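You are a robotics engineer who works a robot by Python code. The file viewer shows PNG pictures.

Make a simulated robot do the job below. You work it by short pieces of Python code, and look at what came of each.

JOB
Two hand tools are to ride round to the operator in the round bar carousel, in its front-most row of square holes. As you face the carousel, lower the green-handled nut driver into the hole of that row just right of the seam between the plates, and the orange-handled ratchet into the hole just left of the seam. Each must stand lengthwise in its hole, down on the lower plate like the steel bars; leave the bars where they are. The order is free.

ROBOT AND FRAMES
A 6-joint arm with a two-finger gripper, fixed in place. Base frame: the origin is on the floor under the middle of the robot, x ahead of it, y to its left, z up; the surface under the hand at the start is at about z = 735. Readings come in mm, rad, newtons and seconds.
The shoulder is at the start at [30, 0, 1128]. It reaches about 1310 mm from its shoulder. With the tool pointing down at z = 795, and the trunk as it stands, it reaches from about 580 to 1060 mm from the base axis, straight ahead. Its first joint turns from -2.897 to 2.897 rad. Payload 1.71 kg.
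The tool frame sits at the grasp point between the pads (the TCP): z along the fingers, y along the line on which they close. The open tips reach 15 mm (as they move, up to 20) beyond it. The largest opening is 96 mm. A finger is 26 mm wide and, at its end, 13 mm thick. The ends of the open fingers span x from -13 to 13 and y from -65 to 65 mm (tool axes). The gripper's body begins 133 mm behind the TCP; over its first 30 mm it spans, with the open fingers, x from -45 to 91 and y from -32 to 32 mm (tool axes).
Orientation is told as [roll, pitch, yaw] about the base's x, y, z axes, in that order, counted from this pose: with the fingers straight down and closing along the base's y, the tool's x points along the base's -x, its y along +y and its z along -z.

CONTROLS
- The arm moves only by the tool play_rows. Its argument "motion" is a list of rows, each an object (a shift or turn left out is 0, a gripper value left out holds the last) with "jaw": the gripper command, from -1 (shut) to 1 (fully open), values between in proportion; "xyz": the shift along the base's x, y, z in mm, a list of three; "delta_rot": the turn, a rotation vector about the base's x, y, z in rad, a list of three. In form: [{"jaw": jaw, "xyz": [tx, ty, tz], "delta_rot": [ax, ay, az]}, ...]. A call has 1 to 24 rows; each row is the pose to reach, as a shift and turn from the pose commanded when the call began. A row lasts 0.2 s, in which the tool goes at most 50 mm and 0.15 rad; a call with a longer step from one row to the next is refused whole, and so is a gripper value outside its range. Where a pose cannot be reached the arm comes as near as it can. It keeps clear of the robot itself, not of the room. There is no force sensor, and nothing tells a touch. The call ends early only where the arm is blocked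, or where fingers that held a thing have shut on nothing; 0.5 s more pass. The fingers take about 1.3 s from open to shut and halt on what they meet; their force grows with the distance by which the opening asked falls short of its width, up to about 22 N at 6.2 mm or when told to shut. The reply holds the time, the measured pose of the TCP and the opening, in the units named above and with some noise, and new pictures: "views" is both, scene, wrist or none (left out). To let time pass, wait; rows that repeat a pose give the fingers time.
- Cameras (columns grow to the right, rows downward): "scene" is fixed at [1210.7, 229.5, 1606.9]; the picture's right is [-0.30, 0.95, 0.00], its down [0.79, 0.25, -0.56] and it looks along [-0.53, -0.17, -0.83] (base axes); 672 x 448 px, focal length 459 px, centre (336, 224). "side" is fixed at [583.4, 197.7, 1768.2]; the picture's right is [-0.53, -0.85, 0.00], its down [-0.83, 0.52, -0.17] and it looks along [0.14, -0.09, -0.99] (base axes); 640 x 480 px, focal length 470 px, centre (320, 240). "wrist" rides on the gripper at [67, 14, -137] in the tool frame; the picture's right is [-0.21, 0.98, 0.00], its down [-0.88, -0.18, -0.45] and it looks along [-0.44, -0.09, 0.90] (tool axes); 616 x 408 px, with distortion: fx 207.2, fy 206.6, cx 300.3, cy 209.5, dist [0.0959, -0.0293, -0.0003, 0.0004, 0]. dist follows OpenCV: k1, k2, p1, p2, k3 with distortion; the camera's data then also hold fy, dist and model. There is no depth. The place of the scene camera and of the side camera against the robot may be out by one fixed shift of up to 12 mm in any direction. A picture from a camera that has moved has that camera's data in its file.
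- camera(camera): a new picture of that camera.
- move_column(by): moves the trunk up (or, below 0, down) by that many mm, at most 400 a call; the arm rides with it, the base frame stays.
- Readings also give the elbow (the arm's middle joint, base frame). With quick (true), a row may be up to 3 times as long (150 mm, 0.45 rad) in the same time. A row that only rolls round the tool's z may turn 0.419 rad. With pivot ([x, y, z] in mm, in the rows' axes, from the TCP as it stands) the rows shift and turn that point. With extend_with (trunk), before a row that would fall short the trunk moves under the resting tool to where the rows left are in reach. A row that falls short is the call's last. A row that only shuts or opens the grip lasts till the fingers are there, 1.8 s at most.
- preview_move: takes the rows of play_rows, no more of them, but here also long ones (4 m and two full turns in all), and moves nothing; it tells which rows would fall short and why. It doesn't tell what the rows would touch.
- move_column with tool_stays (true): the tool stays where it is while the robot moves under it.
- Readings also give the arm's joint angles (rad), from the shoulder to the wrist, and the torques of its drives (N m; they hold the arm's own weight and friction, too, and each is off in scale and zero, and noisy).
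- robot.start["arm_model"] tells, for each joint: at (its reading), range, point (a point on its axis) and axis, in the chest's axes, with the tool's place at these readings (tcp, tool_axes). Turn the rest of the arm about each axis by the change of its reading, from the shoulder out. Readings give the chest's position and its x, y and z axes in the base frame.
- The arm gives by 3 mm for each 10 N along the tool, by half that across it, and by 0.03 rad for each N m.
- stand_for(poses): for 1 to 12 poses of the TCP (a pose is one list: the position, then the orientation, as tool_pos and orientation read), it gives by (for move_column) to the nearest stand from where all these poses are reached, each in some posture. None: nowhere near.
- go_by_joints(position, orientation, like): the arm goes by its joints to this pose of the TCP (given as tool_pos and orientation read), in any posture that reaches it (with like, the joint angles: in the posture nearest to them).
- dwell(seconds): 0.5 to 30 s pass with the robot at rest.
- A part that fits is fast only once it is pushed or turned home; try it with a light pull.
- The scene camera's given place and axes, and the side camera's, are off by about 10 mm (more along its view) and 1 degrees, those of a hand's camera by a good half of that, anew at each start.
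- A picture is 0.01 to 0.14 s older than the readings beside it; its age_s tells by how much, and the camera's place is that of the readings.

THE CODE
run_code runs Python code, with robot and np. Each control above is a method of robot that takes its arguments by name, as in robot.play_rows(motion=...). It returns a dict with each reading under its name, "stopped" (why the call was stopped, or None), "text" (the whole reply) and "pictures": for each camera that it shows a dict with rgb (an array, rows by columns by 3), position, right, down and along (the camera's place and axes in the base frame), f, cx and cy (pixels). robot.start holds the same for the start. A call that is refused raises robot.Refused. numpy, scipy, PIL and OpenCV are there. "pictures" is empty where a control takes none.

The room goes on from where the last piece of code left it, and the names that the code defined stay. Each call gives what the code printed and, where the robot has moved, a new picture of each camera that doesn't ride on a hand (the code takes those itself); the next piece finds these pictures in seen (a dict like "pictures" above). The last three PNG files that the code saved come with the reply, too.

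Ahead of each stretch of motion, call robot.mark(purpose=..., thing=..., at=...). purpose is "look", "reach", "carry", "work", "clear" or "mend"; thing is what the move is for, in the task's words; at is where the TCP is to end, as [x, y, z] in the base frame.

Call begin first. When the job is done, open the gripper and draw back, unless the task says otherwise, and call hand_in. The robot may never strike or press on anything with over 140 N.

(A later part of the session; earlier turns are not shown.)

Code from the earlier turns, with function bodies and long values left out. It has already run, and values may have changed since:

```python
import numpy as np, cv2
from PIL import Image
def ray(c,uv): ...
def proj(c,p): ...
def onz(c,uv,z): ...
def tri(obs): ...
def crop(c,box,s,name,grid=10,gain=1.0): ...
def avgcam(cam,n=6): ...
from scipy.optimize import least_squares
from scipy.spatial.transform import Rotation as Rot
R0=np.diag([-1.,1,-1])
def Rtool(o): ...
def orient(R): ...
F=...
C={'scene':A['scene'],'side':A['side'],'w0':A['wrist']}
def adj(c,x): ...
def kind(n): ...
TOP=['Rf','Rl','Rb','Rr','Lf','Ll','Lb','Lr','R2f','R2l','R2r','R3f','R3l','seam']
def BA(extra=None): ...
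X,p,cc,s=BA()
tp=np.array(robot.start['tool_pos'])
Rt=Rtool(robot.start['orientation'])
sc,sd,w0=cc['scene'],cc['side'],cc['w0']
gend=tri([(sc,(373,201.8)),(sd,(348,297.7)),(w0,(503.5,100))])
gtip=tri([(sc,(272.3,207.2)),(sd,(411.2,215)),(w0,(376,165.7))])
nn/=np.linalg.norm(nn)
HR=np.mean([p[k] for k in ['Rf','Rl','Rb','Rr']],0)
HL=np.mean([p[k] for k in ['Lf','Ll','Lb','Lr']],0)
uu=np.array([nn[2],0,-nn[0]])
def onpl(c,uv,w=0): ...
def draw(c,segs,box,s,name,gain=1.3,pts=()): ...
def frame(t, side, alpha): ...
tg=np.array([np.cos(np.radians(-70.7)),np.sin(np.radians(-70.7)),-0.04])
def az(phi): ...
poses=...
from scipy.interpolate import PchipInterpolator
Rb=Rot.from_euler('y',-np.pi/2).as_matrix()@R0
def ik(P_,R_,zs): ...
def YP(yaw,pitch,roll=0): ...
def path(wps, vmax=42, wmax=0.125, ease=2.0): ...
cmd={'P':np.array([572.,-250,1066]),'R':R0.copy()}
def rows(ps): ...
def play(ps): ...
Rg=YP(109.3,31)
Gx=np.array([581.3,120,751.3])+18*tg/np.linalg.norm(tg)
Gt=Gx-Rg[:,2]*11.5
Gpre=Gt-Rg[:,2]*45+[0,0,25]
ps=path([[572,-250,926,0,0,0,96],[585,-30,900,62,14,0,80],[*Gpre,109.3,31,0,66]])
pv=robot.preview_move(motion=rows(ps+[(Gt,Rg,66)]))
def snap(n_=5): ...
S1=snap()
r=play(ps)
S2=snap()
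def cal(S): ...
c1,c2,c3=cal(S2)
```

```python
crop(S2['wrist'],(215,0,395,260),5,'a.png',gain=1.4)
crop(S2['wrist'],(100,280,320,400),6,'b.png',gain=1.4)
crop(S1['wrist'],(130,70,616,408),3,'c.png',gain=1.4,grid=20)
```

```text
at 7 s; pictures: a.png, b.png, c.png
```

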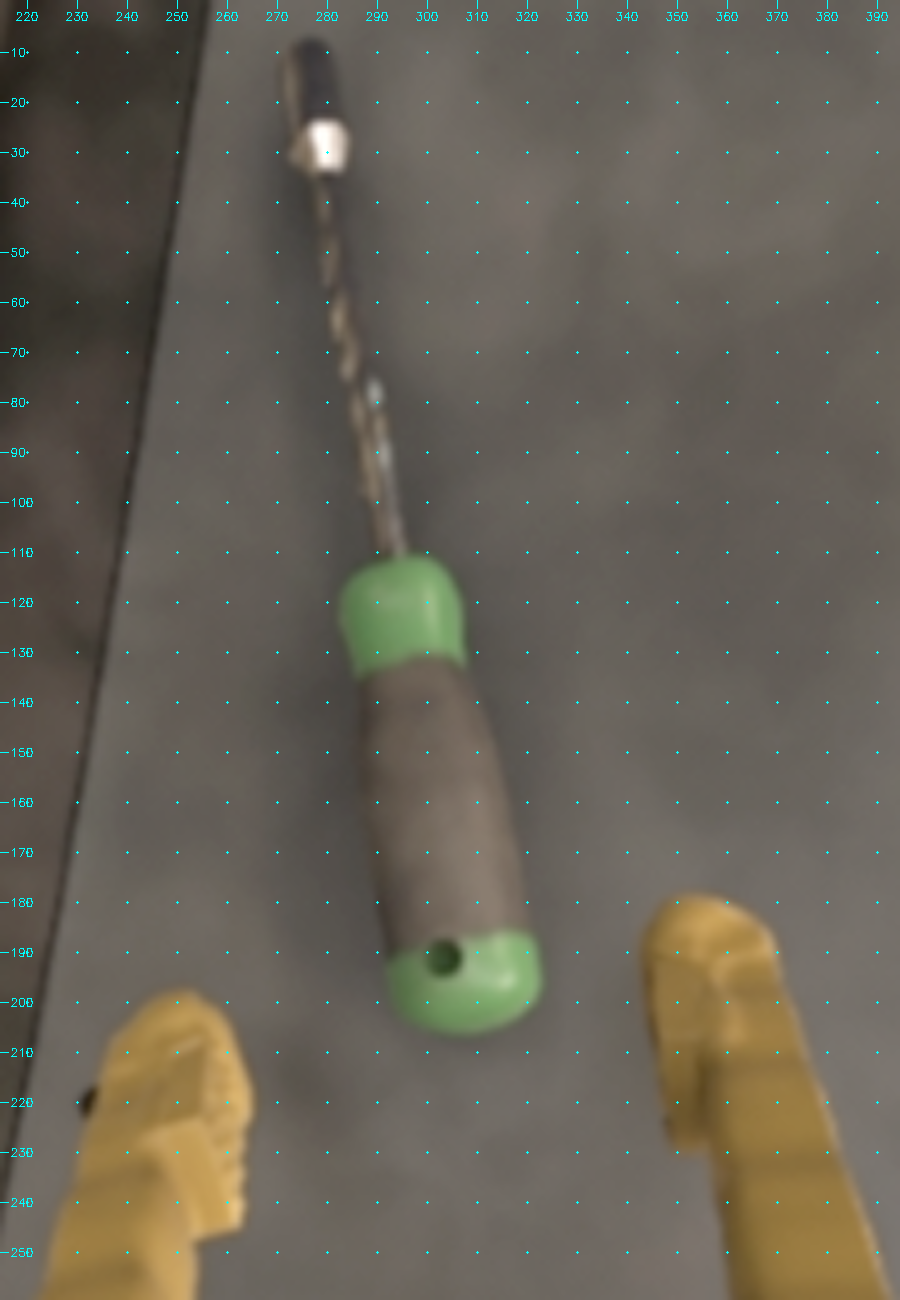

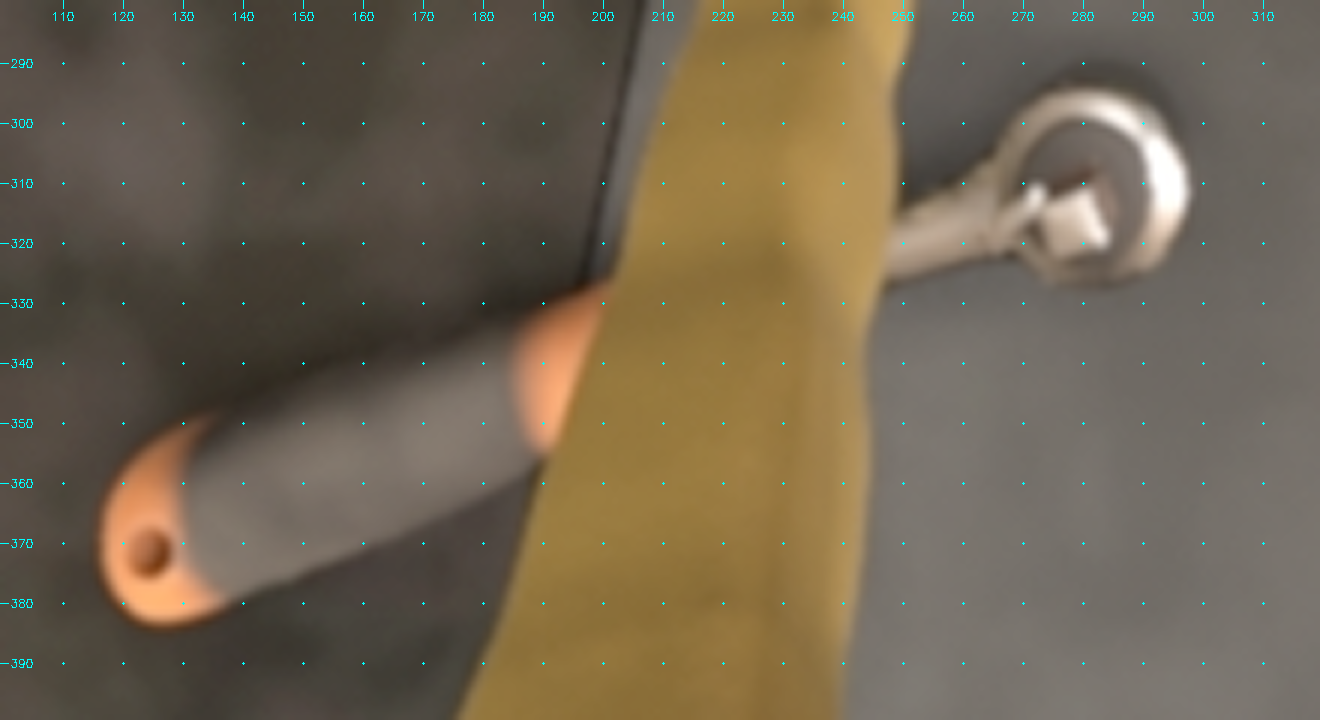

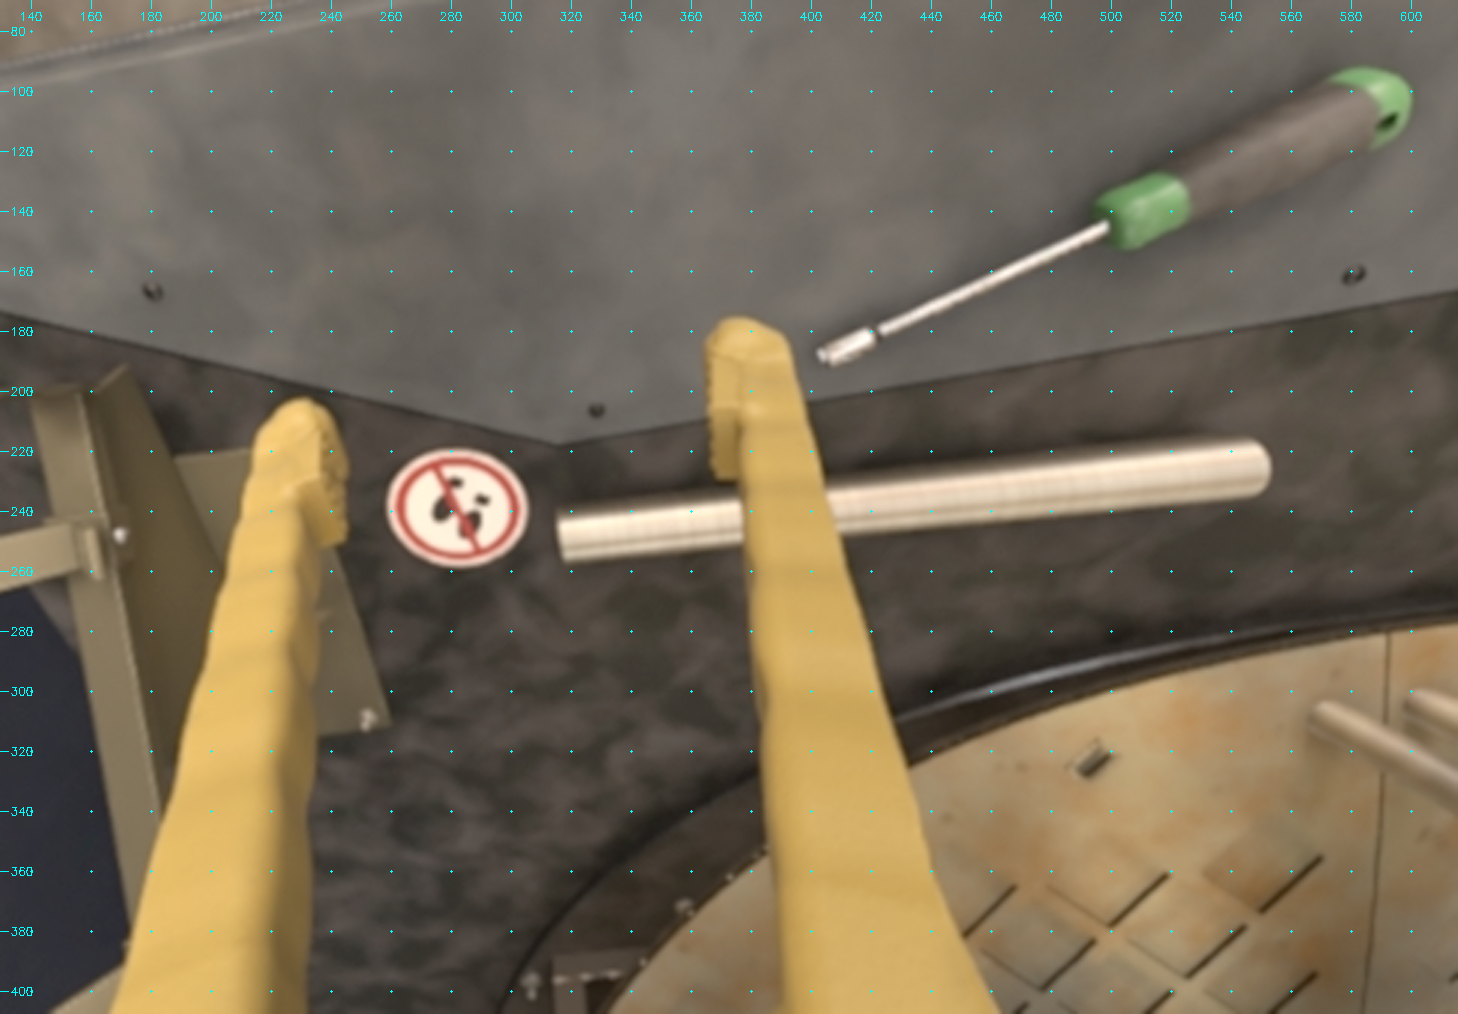

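```python
C['w1']=S1['wrist'];C['w2']=S2['wrist']
for k,uv in dict(s3=(180.3,166.6),s2=(328.5,206.3),s1=(580.7,161),ghole=(592,110),sign=(282.2,239),pc=(315.5,217.8),slotRlow=(494,323.5)).items(): F[k]['w1']=uv
F['ghole']['w2']=(303.4,191);F['ohole']['w2']=(124.2,371.5);F['s1']['w2']=(234.7,220.3)
F['sq']=dict(scene=(422,215.7),side=(299,321.7),w0=(578.5,92.5),w2=(278.5,316.7))
F['gtip']=dict(scene=(272.3,207.2),side=(411.2,215),w0=(376,165.7),w1=(403.5,189),w2=(275.5,8.7))
F['pRl']=dict(w0=(505.5,294),w1=(570.5,355.3));F['pRb']=dict(w0=(490,309),w1=(549.7,373.5),side=(223,108.5))
Mw=np.array([[-0.2056,0.9787,0],[-0.8774,-0.1841,-0.4431],[-0.4336,-0.0913,0.8965]]).T
# exact mount from start readings
def mount(c,P_,R_): return R_.T@(c['position']-P_),R_.T@np.array([c['right'],c['down'],c['along']]).T
ms=[mount(C['w0'],np.array([571.9,-250.3,1065.9]),Rtool([.001,.002,.001])),mount(C['w1'],np.array([572.4,-249,925.2]),Rtool([.001,.002,.001])),mount(C['w2'],np.array([577.2,129.8,823.9]),Rtool([.002,.541,1.907]))]
mp=np.mean([m[0] for m in ms],0);mR=Rot.from_matrix([m[1] for m in ms]).mean().as_matrix();print([m[0] for m in ms])
def toolpose(c):
    R_=Rot.from_matrix(np.array([c['right'],c['down'],c['along']]).T@mR.T).as_matrix();return c['position']-R_@mp,R_
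padobs=[('w0','w0',(1,-1),(235.5,228.5)),('w0','w0',(-1,-1),(245,250)),('w0','w0',(1,1),(366.3,205.5)),('w0','w0',(-1,1),(368.7,229)),
('scene','w0',(-1,-1),(167.5,40.7)),('scene','w0',(1,-1),(172.3,35.3)),('scene','w0',(-1,1),(208,49.3)),
('scene','w1',(-1,-1),(188,100.5)),('scene','w1',(1,-1),(192.3,95.3)),('scene','w1',(-1,1),(225.3,108.3))]
def BA():
    names=list(F);wn=[k for k in C if kind(k)==2];nw=len(wn)
    p0=np.array([tri([(C[c],uv) for c,uv in F[k].items()])[0] for k in names])
    TP={k:toolpose(C[k]) for k in wn}
    def unpack(x):
        X=x[:18].reshape(3,6);pad=x[18:21];E=x[21:21+6*nw].reshape(-1,6);p=dict(zip(names,x[21+6*nw:].reshape(-1,3)))
        cc={n:adj(c,X[kind(n)]+(E[wn.index(n)] if n in wn else 0)) for n,c in C.items()}
        return X,pad,E,p,cc
    def res(x):
        X,pad,E,p,cc=unpack(x);r=[]
        for k in names:
            for c,uv in F[k].items(): r+=list((proj(cc[c],p[k])-uv)/0.4)
        for c,w,sg,uv in padobs: r+=list((proj(cc[c],TP[w][0]+TP[w][1]@(pad*[*sg,1]))-uv)/0.8)
        for i in (0,1): r+=list(X[i,:3]/np.array([9,9,12]))+list(X[i,3:]/0.012)
        r+=list(X[2,:3]/4)+list(X[2,3:]/0.007)+list((E[:,:3]/0.6).ravel())+list((E[:,3:]/0.002).ravel())
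        q=np.array([p[k] for k in TOP if k in p]); Am=np.c_[q[:,:2]-q[:,:2].mean(0),np.ones(len(q))]
        r+=list((q[:,2]-Am@np.linalg.lstsq(Am,q[:,2],rcond=None)[0])/0.5)
        z=np.array([p[k][2] for k in ['s0','s1','s2','s3']]); r+=list((z-z.mean())/0.5)
        r.append((p['sign'][2]-735)/5)
        return np.array(r)
    sc6=[1,1,1,.001,.001,.001]
    s=least_squares(res,np.r_[np.zeros(18),10,45,-20,np.zeros(6*nw),p0.ravel()],x_scale=np.r_[np.tile(sc6,3),1,1,1,np.tile(sc6,nw),np.ones(p0.size)],loss='soft_l1',f_scale=2,max_nfev=40)
    X,pad,E,p,cc=unpack(s.x);print('pad',pad,'\nE',E,'\nX',X,s.cost)
    print([(proj(cc[c],TP[w][0]+TP[w][1]@(pad*[*sg,1]))-uv).round(1).tolist() for c,w,sg,uv in padobs])
    return X,p,cc,s
X,p,cc,s=BA()
for k in p: print(k,p[k].round(1),[np.round(proj(cc[c],p[k])-uv,1).tolist() for c,uv in F[k].items()])
```

```text
[array([  66.66 ,   13.103, -136.254]), array([  67.062,   12.604, -136.954]), array([  67.482,   15.047, -137.333])]
pad [  8.609  41.163 -24.661] 
E [[ 0.161  0.066 -0.055 -0.     0.     0.   ]
 [ 0.075 -0.12  -0.212  0.001  0.    -0.   ]
 [-0.263  0.024  0.227 -0.001 -0.    -0.   ]] 
X [[ 1.569 -5.258 12.662 -0.004 -0.     0.005]
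 [ 5.501  3.877  3.089 -0.009  0.006  0.   ]
 [-1.012 -1.302 -1.872 -0.002  0.002 -0.009]] 22.219902392033887
[[0.5, -0.1], [-0.5, -0.2], [0.5, -0.1], [-0.2, 0.4], [-0.0, 0.1], [-0.2, 0.1], [0.3, -0.3], [0.5, 0.1], [0.0, -0.0], [-0.8, 0.4]]
Rf [929.4 131.5 990.8] [[-0.0, -0.1], [-0.3, 0.2], [-0.2, 0.1]]
Rl [ 963.8  167.  1000.9] [[0.0, -0.1], [0.0, -0.1], [0.1, -0.0]]
Rb [ 998.3  131.9 1011.2] [[-0.1, 0.1], [0.2, 0.3], [0.1, 0.3]]
Rr [ 963.8   95.8 1001.3] [[0.1, -0.0], [-0.3, 0.3], [-0.5, 0.2]]
Lf [929.3 266.2 990.8] [[-0.1, -0.1], [-0.2, 0.0]]
Ll [ 963.6  302.3 1001.2] [[0.1, 0.0], [0.1, -0.0]]
Lb [ 998.   267.1 1011.5] [[-0.1, 0.0], [-0.1, 0.1]]
Lr [ 963.7  230.9 1001.2] [[-0.1, 0.1], [-0.0, 0.1]]
R2f [929.4  43.1 990.8] [[-0.1, -0.2], [-0.4, -0.2], [-0.1, -0.3]]
R2l [ 963.8   78.6 1000.9] [[0.2, 0.2], [0.6, -0.2], [0.2, -0.1]]
R2r [ 964.     7.4 1000.9] [[0.2, -0.1], [-0.2, 0.2]]
R3f [930.3 -45.2 990.7] [[-0.3, -0.0], [0.3, -0.2]]
R3l [ 964.1  -10.4 1000.8] [[-0.1, -0.0], [0.1, -0.0]]
s1 [664.2 148.9 736.4] [[-0.1, 0.1], [0.2, -0.2], [0.1, -0.3], [-0.1, -0.2], [-0.3, 0.0]]
s2 [ 665.4 -220.6  736.5] [[-0.1, 0.1], [0.1, -0.1], [0.2, -0.1], [-0.0, -0.1]]
s3 [ 552.5 -438.9  736.4] [[-0.1, -0.2], [-0.3, 0.1], [-0.2, -0.2], [0.0, 0.2]]
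s0 [662.7 539.3 736.5] [[-0.2, 0.0], [-0.2, 0.1]]
sign [ 717.4 -316.5  735.3] [[0.1, -0.0], [-0.1, -0.0], [0.0, 0.0], [-0.1, 0.0]]
ghole [584.4 105.4 767. ] [[0.0, 0.4], [-0.1, 0.2], [0.1, 0.0], [0.0, 0.0], [0.1, -0.2]]
ohole [736.3 317.7 760.1] [[0.0, -0.1], [0.1, 0.3], [0.1, 0.0]]
slotR [883.4  39.2 978.4] [[0.1, 0.0], [0.1, -0.1], [0.0, -0.0]]
slotRlow [937.5  39.5 790.4] [[0.1, 0.0], [-0.2, -0.4], [0.0, 0.3]]
seam [821.8 198.7 958.3] [[0.3, -0.1], [0.1, -0.2]]
brk [ 650.  -395.5  739.2] [[0.1, -0.0], [-0.1, 0.2], [-0.3, 0.3]]
pc [ 683.7 -246.7  735.8] [[-0.1, 0.1], [0.3, -0.1], [0.5, 0.2], [-0.1, -0.2]]
sq [588.3 232.6 767.1] [[0.3, -0.4], [-0.1, -0.1], [-0.3, -0.1], [-0.2, 0.0]]
gtip [ 653.6 -100.3  746.5] [[-0.0, -0.1], [0.4, -0.1], [-0.3, 0.3], [0.3, -0.0], [0.0, 0.1]]
pRl [1014.5  164.3  814.7] [[-0.0, 0.0], [0.0, -0.0]]
pRb [1052.9  131.8  822. ] [[0.3, -0.1], [-0.1, -0.1], [0.1, -0.2]]
at 7 s; pictures: none, as the robot has not moved
```

```python
def upd():
    global sc,sd,nn,uu,HR,HL
    sc,sd=cc['scene'],cc['side']
    q=np.array([p[k] for k in TOP]);nn=np.linalg.svd(q-q.mean(0))[2][2];nn*=np.sign(nn[2]);uu=np.cross([0,1,0],nn);uu/=np.linalg.norm(uu)
    HR=np.mean([p[k] for k in ['Rf','Rl','Rb','Rr']],0);HL=np.mean([p[k] for k in ['Lf','Ll','Lb','Lr']],0)
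    print(nn,np.degrees(np.arccos(nn[2])),HR,HL)
def pl(P_,H): return np.array([(P_-H)@uu,(P_-H)@np.cross(nn,uu),(P_-H)@nn]).round(1)
upd()
for k in ['pRl','pRb','slotRlow','slotR','seam']: print(k,pl(p[k],HR))
w2=cc['w2']
print('end',onz(w2,(309,206.6),753),onz(sd,(348,297.7),753),onz(sc,(373,202.3),753))
a,b=onz(w2,(292,195),752),onz(w2,(322.3,190),752);print(a,b,(a+b)/2,np.linalg.norm(a-b))
a,b=onz(w2,(288,167),751),onz(w2,(317.3,162),751);print(a,b,(a+b)/2,np.linalg.norm(a-b))
print('neck',tri([(sc,(327.5,204.5)),(sd,(377,259.5)),(cc['w0'],(439,133)),(cc['w1'],(499,145)),(w2,(293.5,112.5))]))
print('collar',tri([(sc,(332.7,204.2)),(sd,(374,263.3)),(cc['w0'],(446,129.3)),(cc['w1'],(510.5,139.7)),(w2,(295,122))]))
```

```text
[-0.288 -0.001  0.958] 16.739657394185866 [ 963.83   131.584 1001.07 ] [ 963.656  266.644 1001.192]
pRl [  -5.2   32.5 -193.1]
pRb [  33.7    0.  -197.2]
slotRlow [ -85.9  -92.4 -194.1]
slotR [-83.6 -92.4   1.6]
seam [-148.3   67.1   -0.1]
end [577.11  119.632 753.   ] [575.445 117.901 753.   ] [575.987 117.593 753.   ]
[597.956 109.742 752.   ] [565.799  99.258 752.   ] [581.878 104.5   752.   ] 33.823383097987964
[607.929  79.03  751.   ] [576.323  69.022 751.   ] [592.126  74.026 751.   ] 33.152730665018595
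neck (array([611.3,  19.2, 751.7]), array([0.7, 0.8, 0.5, 0.5, 1.5]))
collar (array([607.3,  30.3, 753.1]), array([1.3, 0.4, 0.9, 1.2, 1.7]))
at 7 s; pictures: none, as the robot has not moved
```

```python
gE=np.array([577,118.5,752.5]);gT=np.array([653.6,-100.3,745.5]);tg=(gT-gE)/np.linalg.norm(gT-gE)
Gx=gE+18*tg;Gt=Gx-Rg[:,2]*10.5;print(Gt)
robot.mark(purpose='reach',thing='green-handled nut driver',at=[float(v) for v in Gt])
ps=path([[*Gpre,109.3,31,0,66],[*Gt,109.3,31,0,56]],vmax=22,ease=1.5)
ps+=[(Gt,Rg,0)]
r=play(ps)
S3=snap();c1,c2,c3=cal(S3)
draw(c3,[[gE,gT]],(150,0,470,300),3.5,'a.png')
draw(c1,[[gE,gT]],(260,110,460,250),6,'b.png',gain=1.6)
```

```text
[581.158 106.623 760.957]
clock: 9.4
tool_pos: [580.3, 106.9, 762.2]
orientation: [-0.001, 0.541, 1.908]
finger_gap: 31.1
joint angles: [-0.436, 0.559, 0.0, 2.744, -0.545, 1.609, -1.478]
joint torques: [0.8, -30.49, -0.29, -7.28, -0.82, 0.07, 0.0]
elbow: [268.6, 111.7, 1408.3]
joints allow a turn about the tool's z of: [4.363, -1.396]
trunk travel left (down, up): [-155.0, 235.0]
chest position: [15.8, 0.1, 989.4]
chest axes: [[0.9999, -0.0001, -0.0157], [0.0001, 1.0, 0.0], [0.0157, 0.0, 0.9999]]
err [-0.858  0.277  1.243] [ 0.    -0.001  0.001]
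at 9 s; pictures: scene, side, a.png, b.png
```

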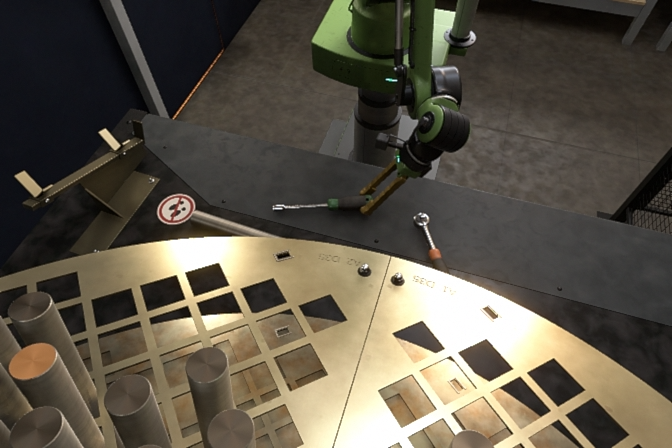

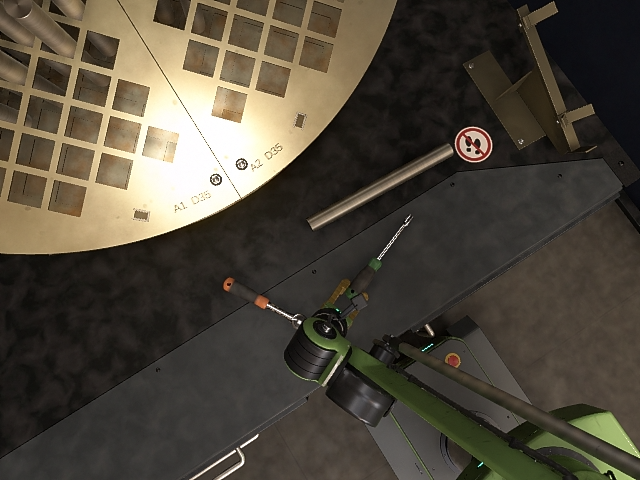

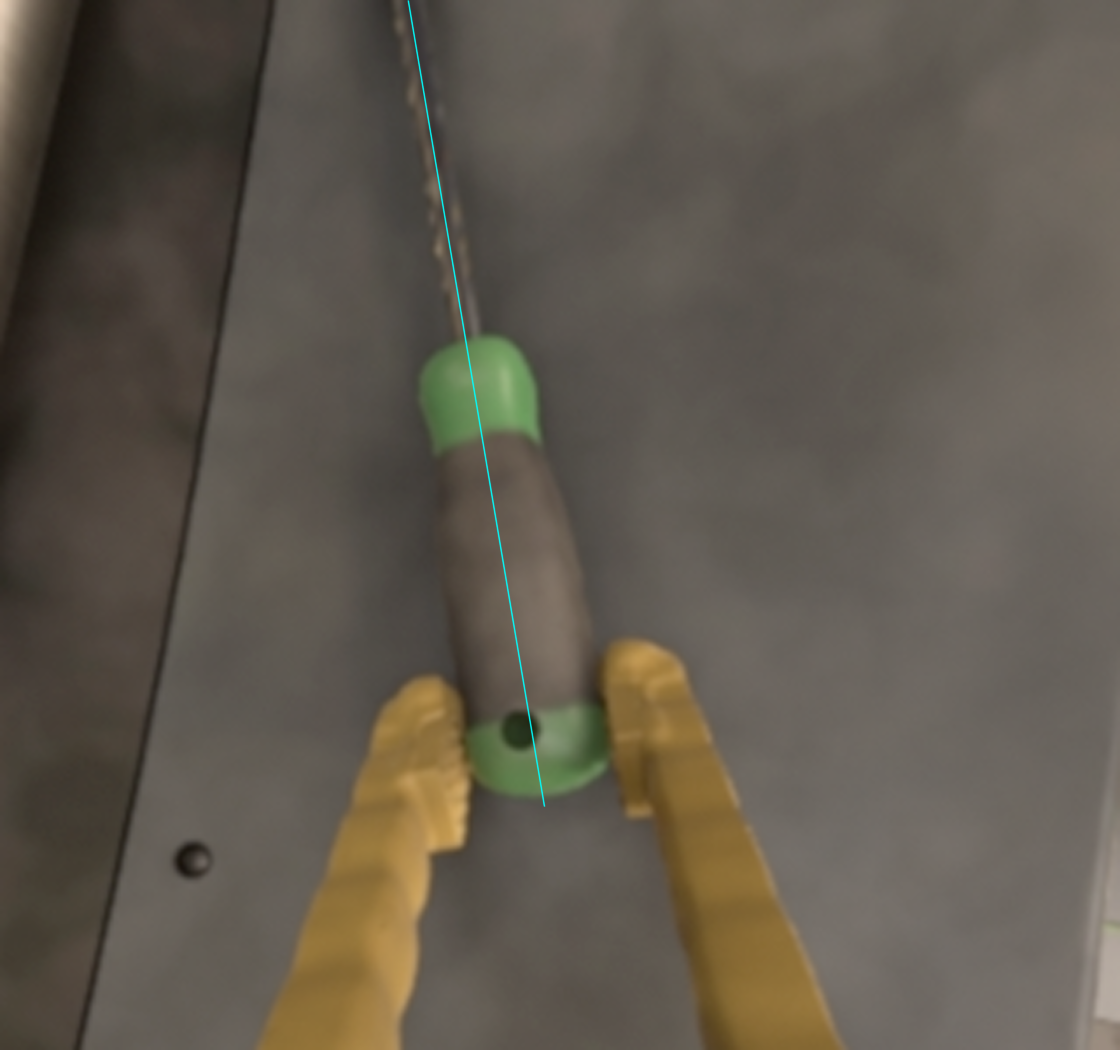

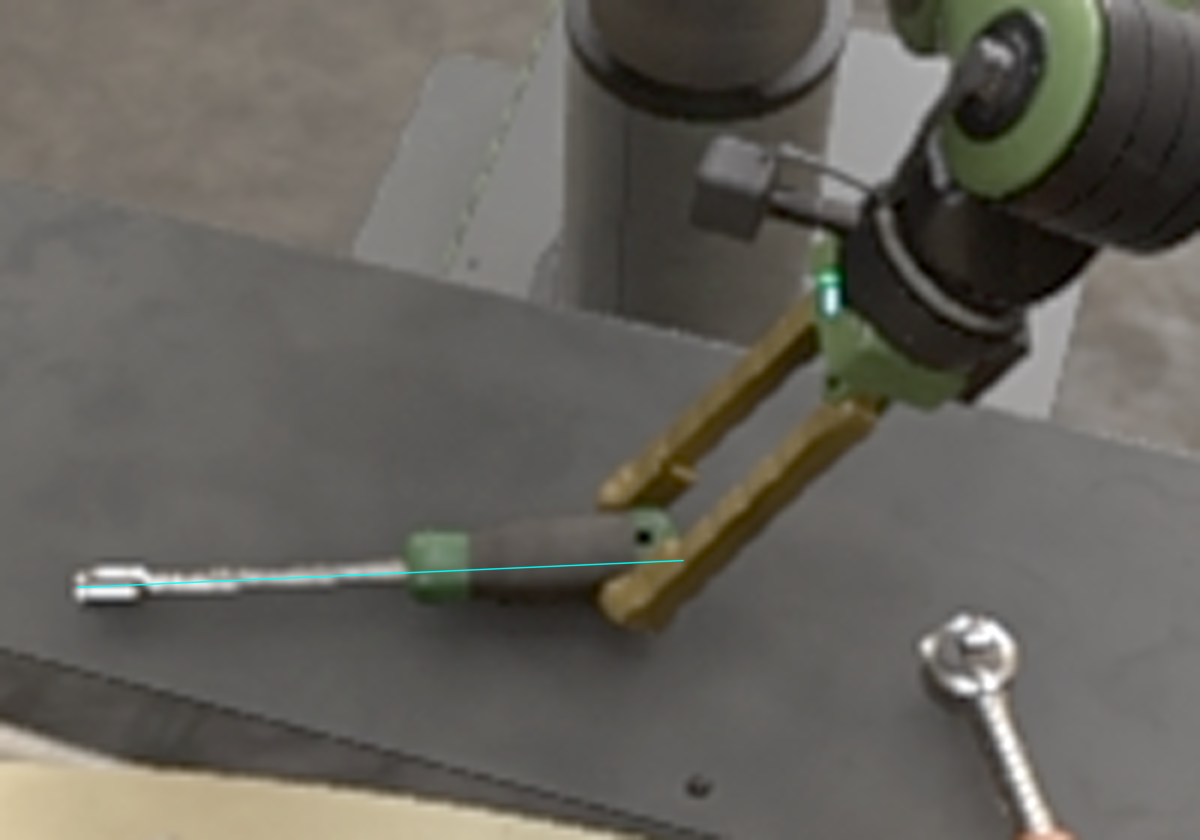

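```python
P3,R3=toolpose(S3['wrist'])
gEt,gTt=R3.T@(gE-P3),R3.T@(gT-P3);print(gEt,gTt,np.degrees(np.arctan2(*(gTt-gEt)[[2,0]])))
robot.mark(purpose='carry',thing='green-handled nut driver',at=[float(v) for v in HR+22*nn-10*uu])
ps=path([[*Gt,109.3,31,0,0],[586,108,860,107,30,0,0]],vmax=32,ease=2)
r=play(ps)
S4=snap();c1,c2,c3=cal(S4);P_,R_=toolpose(S4['wrist']);sg=[[P_+R_@gEt,P_+R_@gTt]]
draw(c3,sg,(150,0,470,300),3.5,'a.png')
draw(c1,sg,(250,70,460,250),6,'b.png',gain=1.6)
```

```text
[-17.443  -1.284   2.081] [177.76   -1.358 127.325] 32.68477262044061
clock: 11.2
tool_pos: [583.8, 108.8, 859.9]
orientation: [0.003, 0.522, 1.872]
finger_gap: 25.2
joint angles: [-0.429, 0.358, 0.0, 2.501, -0.524, 1.623, -1.454]
joint torques: [0.33, -26.41, 0.01, -11.72, -1.0, 0.24, -0.05]
elbow: [189.4, 72.5, 1455.8]
joints allow a turn about the tool's z of: [4.363, -1.396]
trunk travel left (down, up): [-155.0, 235.0]
chest position: [15.8, 0.1, 989.4]
chest axes: [[0.9999, -0.0001, -0.0157], [0.0001, 1.0, 0.0], [0.0157, 0.0, 0.9999]]
err [-2.2  0.8 -0.1] [0.001 0.003 0.003]
at 11 s; pictures: scene, side, a.png, b.png
```

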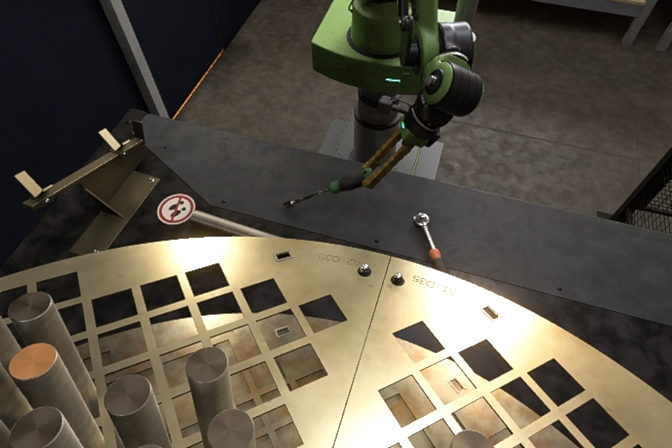

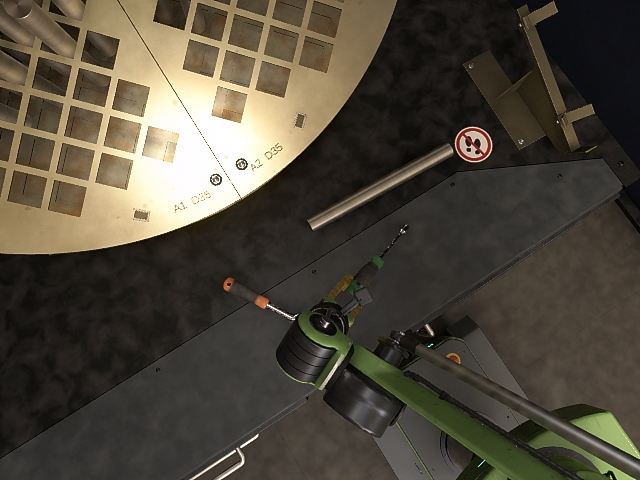

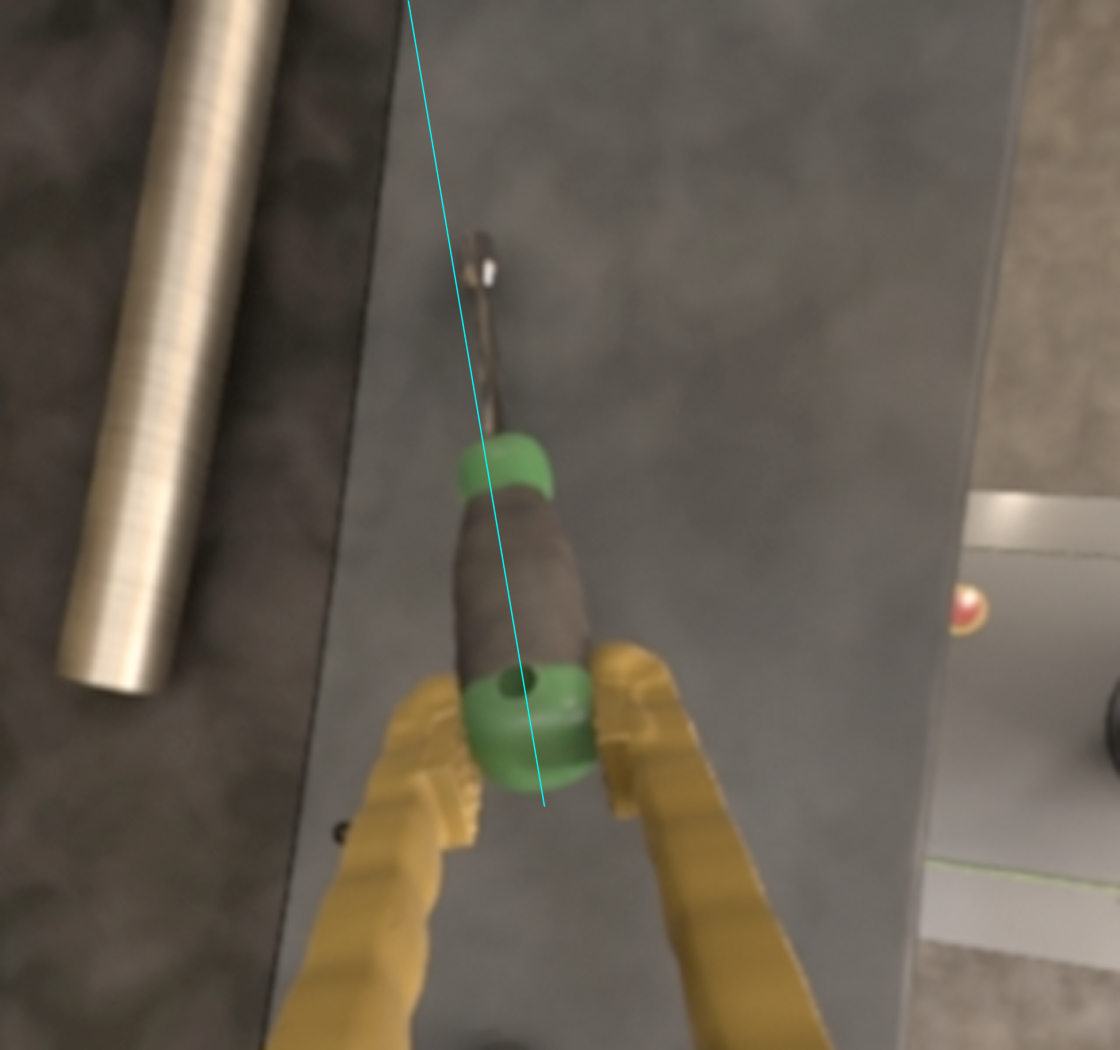

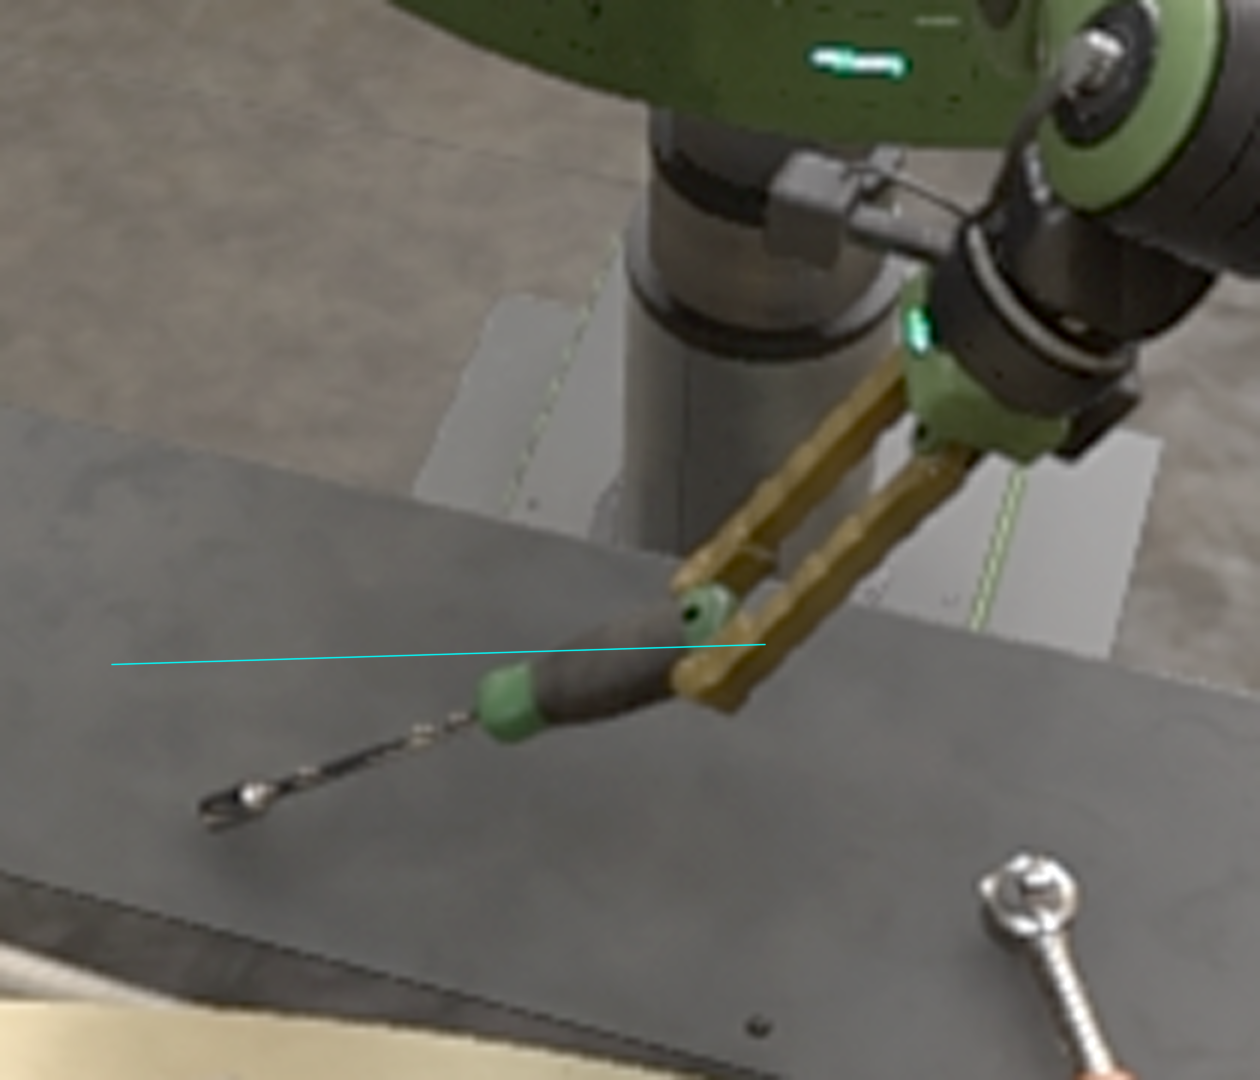

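```python
tipn=tri([(c1,(283,205.3)),(c2,(408.5,224.5)),(c3,(286,67))]);print(tipn,R_.T@(tipn[0]-P_))
hol=tri([(c1,(364.8,171.7)),(c3,(297.3,194.3))]);print(hol,R_.T@(hol[0]-P_), R3.T@(p['ghole']-P3))
col=tri([(c1,(334.3,186.7)),(c2,(377.3,262.3)),(c3,(294,135.5))]);print(col,R_.T@(col[0]-P_))
a=draw(cal(S3)[2],[],(240,170,370,260),8,None);b=draw(c3,[],(240,170,370,260),8,None)
Image.fromarray(np.vstack([a,b])).save('a.png')
a=draw(cal(S3)[0],[],(345,175,395,220),14,None,gain=1.8);b=draw(c1,[],(345,150,395,195),14,None,gain=1.8)
Image.fromarray(np.hstack([a,b])).save('b.png')
crop(S4['side'],(315,215,425,325),9,'c.png',gain=1.7)
```

```text
(array([639.9, -81.3, 745.5]), array([2.2, 1.4, 0.9])) [113.181   1.682 197.622]
(array([587.8,  95.5, 866.2]), array([0.1, 0.1])) [13.675 -0.908  1.069] [ 2.701 -3.912 -2.699]
(array([604.8,  33.4, 814.2]), array([0.8, 0.8, 1. ])) [43.498  1.219 78.241]
at 11 s; pictures: a.png, b.png, c.png
```

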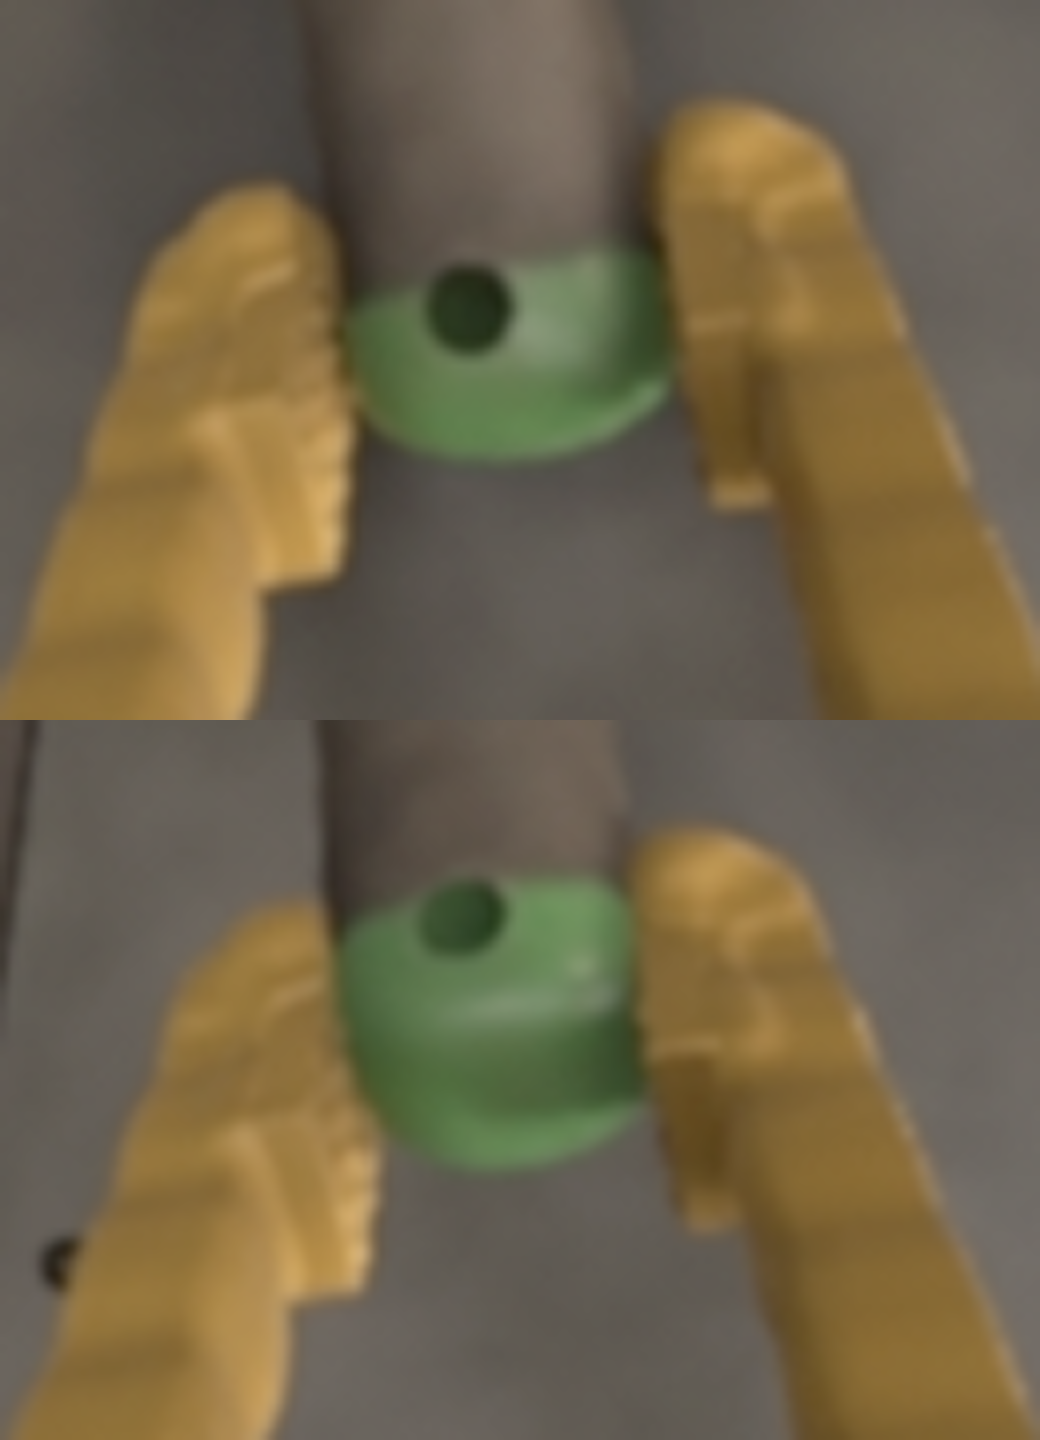

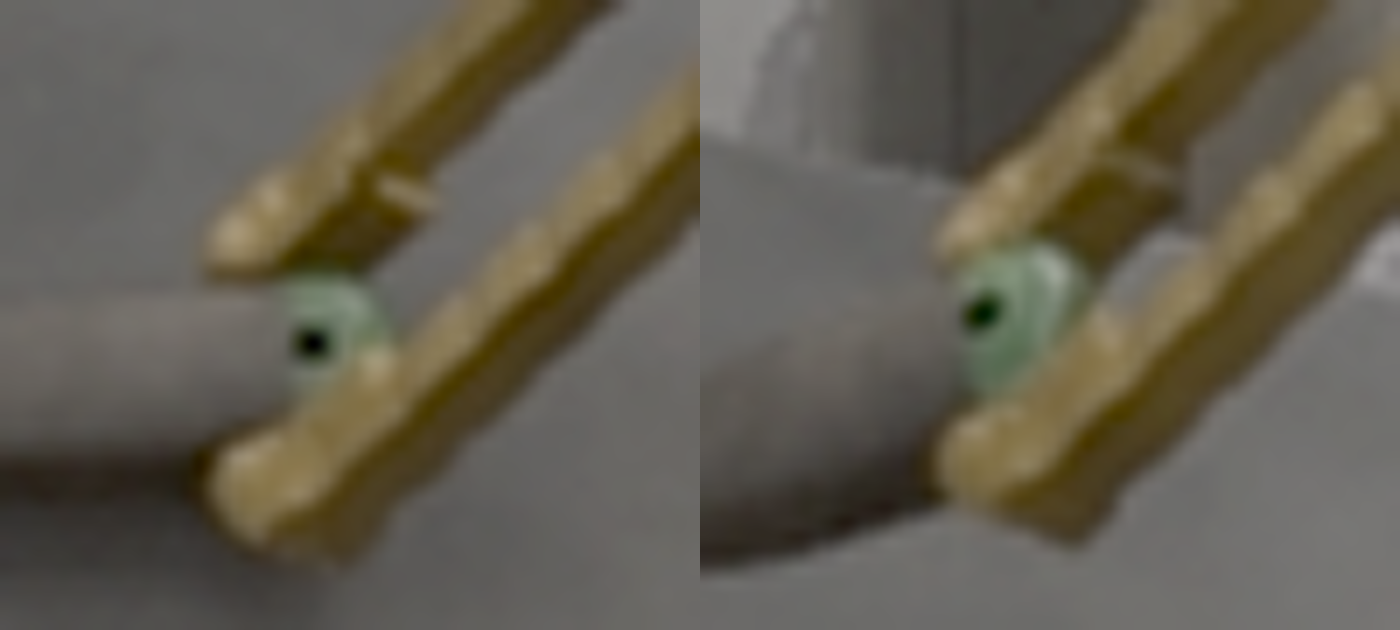

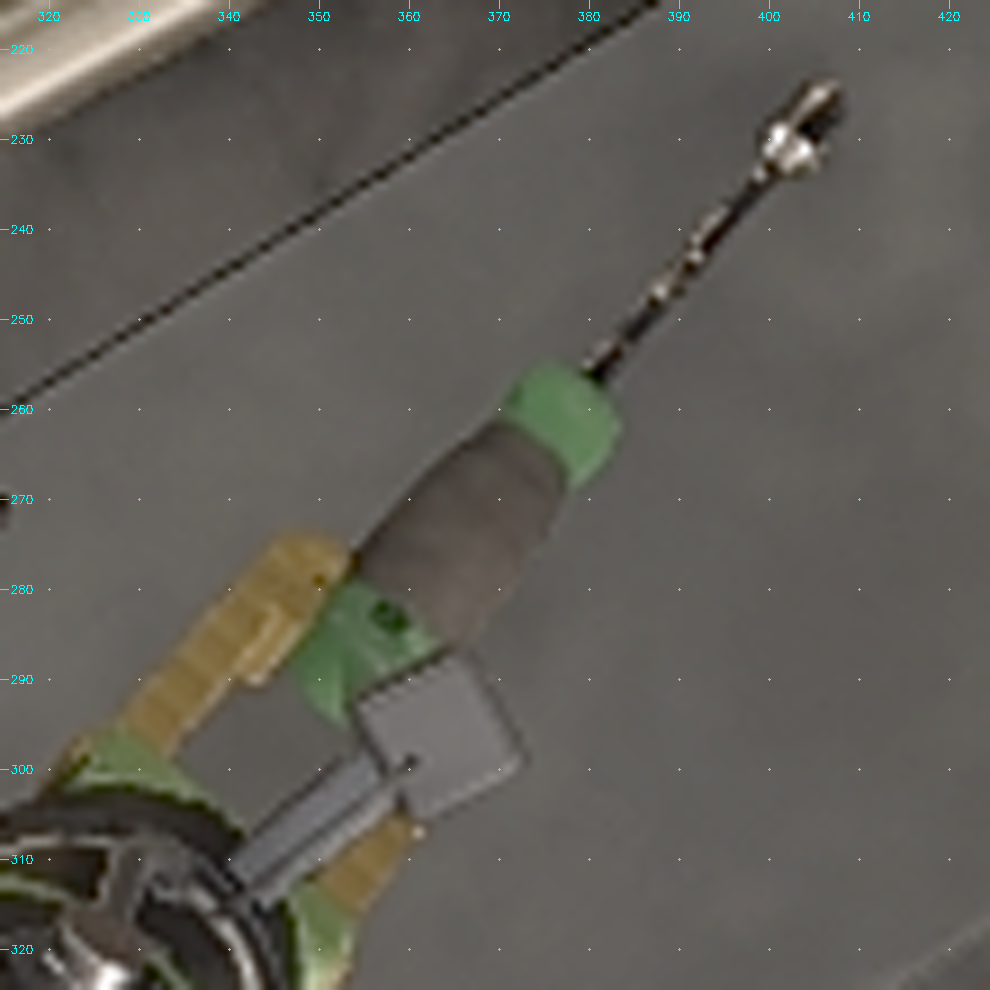

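```python
def YP(yaw,pitch,tilt=0): return Rot.from_euler('y',-tilt,degrees=True).as_matrix()@Rtool(np.radians([0,pitch,yaw]))
gTt=np.array([113.2,1.7,197.6]);gEt=np.array([-5,1,-3.])
al=np.degrees(np.arctan2(*(gTt-gEt)[[2,0]]));print(al)
# nearest bars: tops seen in the scene camera, for trial heights over the plate
for uv in [(207,365),(231,430),(470,452),(128,396)]:
    print(uv,[pl(onpl(sc,uv,w),HR).tolist() for w in (100,130,160)])
tip0=cmd['P']+cmd['R']@gTt;print(tip0)
def wp(tip,yaw,pitch,tilt,off,g=0): return [*(np.array(tip)-YP(yaw,pitch,tilt)@off),yaw,pitch,tilt,g]
TILT=16.7
W=[wp(tip0,107,30,0,gTt),wp(tip0,107,15,0,gTt),wp(tip0,106,0,0,gTt),wp(tip0+[0,0,2],105,-14,0,gTt),
   wp(tip0+[10,25,60],102,-25,0,gTt),wp([725,30,940],96,al-90,5,gTt),wp([860,105,1025],91,al-90,13,gTt),wp(HR+30*nn,90,al-90,TILT,gTt)]
ps=path(W,vmax=38,wmax=0.11)
CEN=HR+497*uu+[0,67.5,0]
for P_,R_,g in ps:
    t_=P_+R_@gTt;q=pl(t_,CEN);print(P_.round(),t_.round(),'rimdist',round(np.hypot(q[0],q[1])-645),'w',q[2],ik(P_,R_,988).round(2))
print(len(ps),robot.preview_move(motion=rows(ps[-24:]))['text'])
```

```text
59.492034102632175
(207, 365) [[180.7, -66.7, 100.0], [196.8, -54.6, 130.0], [212.9, -42.5, 160.0]]
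(231, 430) [[231.2, -15.5, 100.0], [243.6, -7.2, 130.0], [255.9, 1.1, 160.0]]
(470, 452) [[180.7, 190.4, 100.0], [196.8, 183.5, 130.0], [212.9, 176.5, 160.0]]
(128, 396) [[233.3, -117.4, 100.0], [245.5, -101.6, 130.0], [257.7, -85.7, 160.0]]
[641.923 -80.73  745.473]
[587. 104. 867.] [642. -81. 746.] rimdist 277 w -151.6 [-0.39  0.37  2.48 -0.49  1.62 -1.49]
[590.  95. 881.] [642. -81. 746.] rimdist 278 w -151.4 [-0.35  0.33  2.43 -0.42  1.59 -1.52]
[594.  80. 900.] [642. -81. 746.] rimdist 277 w -151.5 [-0.27  0.28  2.36 -0.31  1.56 -1.59]
[600.  64. 917.] [642. -81. 745.] rimdist 277 w -151.9 [-0.2   0.25  2.3  -0.2   1.55 -1.67]
[607.  45. 932.] [642. -81. 745.] rimdist 277 w -151.8 [-0.12  0.24  2.26 -0.09  1.56 -1.74]
[613.  26. 945.] [642. -81. 745.] rimdist 277 w -151.8 [-0.04  0.24  2.22  0.02  1.57 -1.81]
[619.   2. 954.] [641. -83. 744.] rimdist 279 w -153.3 [ 0.05  0.25  2.19  0.12  1.61 -1.89]
[626. -19. 965.] [642. -82. 746.] rimdist 278 w -150.8 [ 0.12  0.27  2.17  0.21  1.66 -1.95]
[636. -30. 989.] [644. -70. 765.] rimdist 267 w -133.2 [ 0.18  0.29  2.12  0.31  1.71 -1.97]
[ 647.  -36. 1024.] [650. -58. 798.] rimdist 249 w -104.1 [ 0.21  0.29  2.05  0.39  1.74 -1.96]
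[ 659.  -33. 1059.] [661. -45. 832.] rimdist 226 w -74.6 [ 0.22  0.29  1.98  0.43  1.75 -1.94]
[ 671.  -20. 1092.] [675. -26. 864.] rimdist 199 w -47.4 [ 0.21  0.28  1.91  0.47  1.73 -1.91]
[ 683.   -3. 1123.] [691.  -3. 895.] rimdist 169 w -22.7 [ 0.19  0.26  1.85  0.5   1.69 -1.88]
[ 697.   17. 1151.] [711.  19. 924.] rimdist 137 w -0.7 [ 0.16  0.26  1.8   0.52  1.65 -1.85]
[ 715.   35. 1178.] [736.  38. 951.] rimdist 102 w 18.1 [ 0.14  0.26  1.74  0.53  1.6  -1.82]
[ 736.   53. 1203.] [764.  56. 977.] rimdist 65 w 34.6 [ 0.11  0.27  1.68  0.54  1.55 -1.79]
[ 760.   72. 1225.] [ 795.   74. 1000.] rimdist 25 w 47.9 [ 0.08  0.29  1.63  0.54  1.49 -1.77]
[ 788.   90. 1242.] [ 831.   93. 1019.] rimdist -17 w 55.1 [ 0.05  0.32  1.59  0.55  1.44 -1.74]
[ 820.  107. 1248.] [ 872.  109. 1026.] rimdist -60 w 50.2 [ 0.03  0.37  1.56  0.55  1.39 -1.73]
[ 855.  119. 1248.] [ 914.  122. 1028.] rimdist -102 w 40.4 [ 0.01  0.43  1.54  0.55  1.35 -1.72]
[ 879.  126. 1248.] [ 941.  129. 1029.] rimdist -130 w 33.6 [ 0.    0.47  1.52  0.55  1.33 -1.72]
[ 891.  129. 1248.] [ 955.  132. 1030.] rimdist -143 w 30.1 [-0.    0.5   1.51  0.55  1.32 -1.72]
22 every row is in reach
at 11 s; pictures: scene, side
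```

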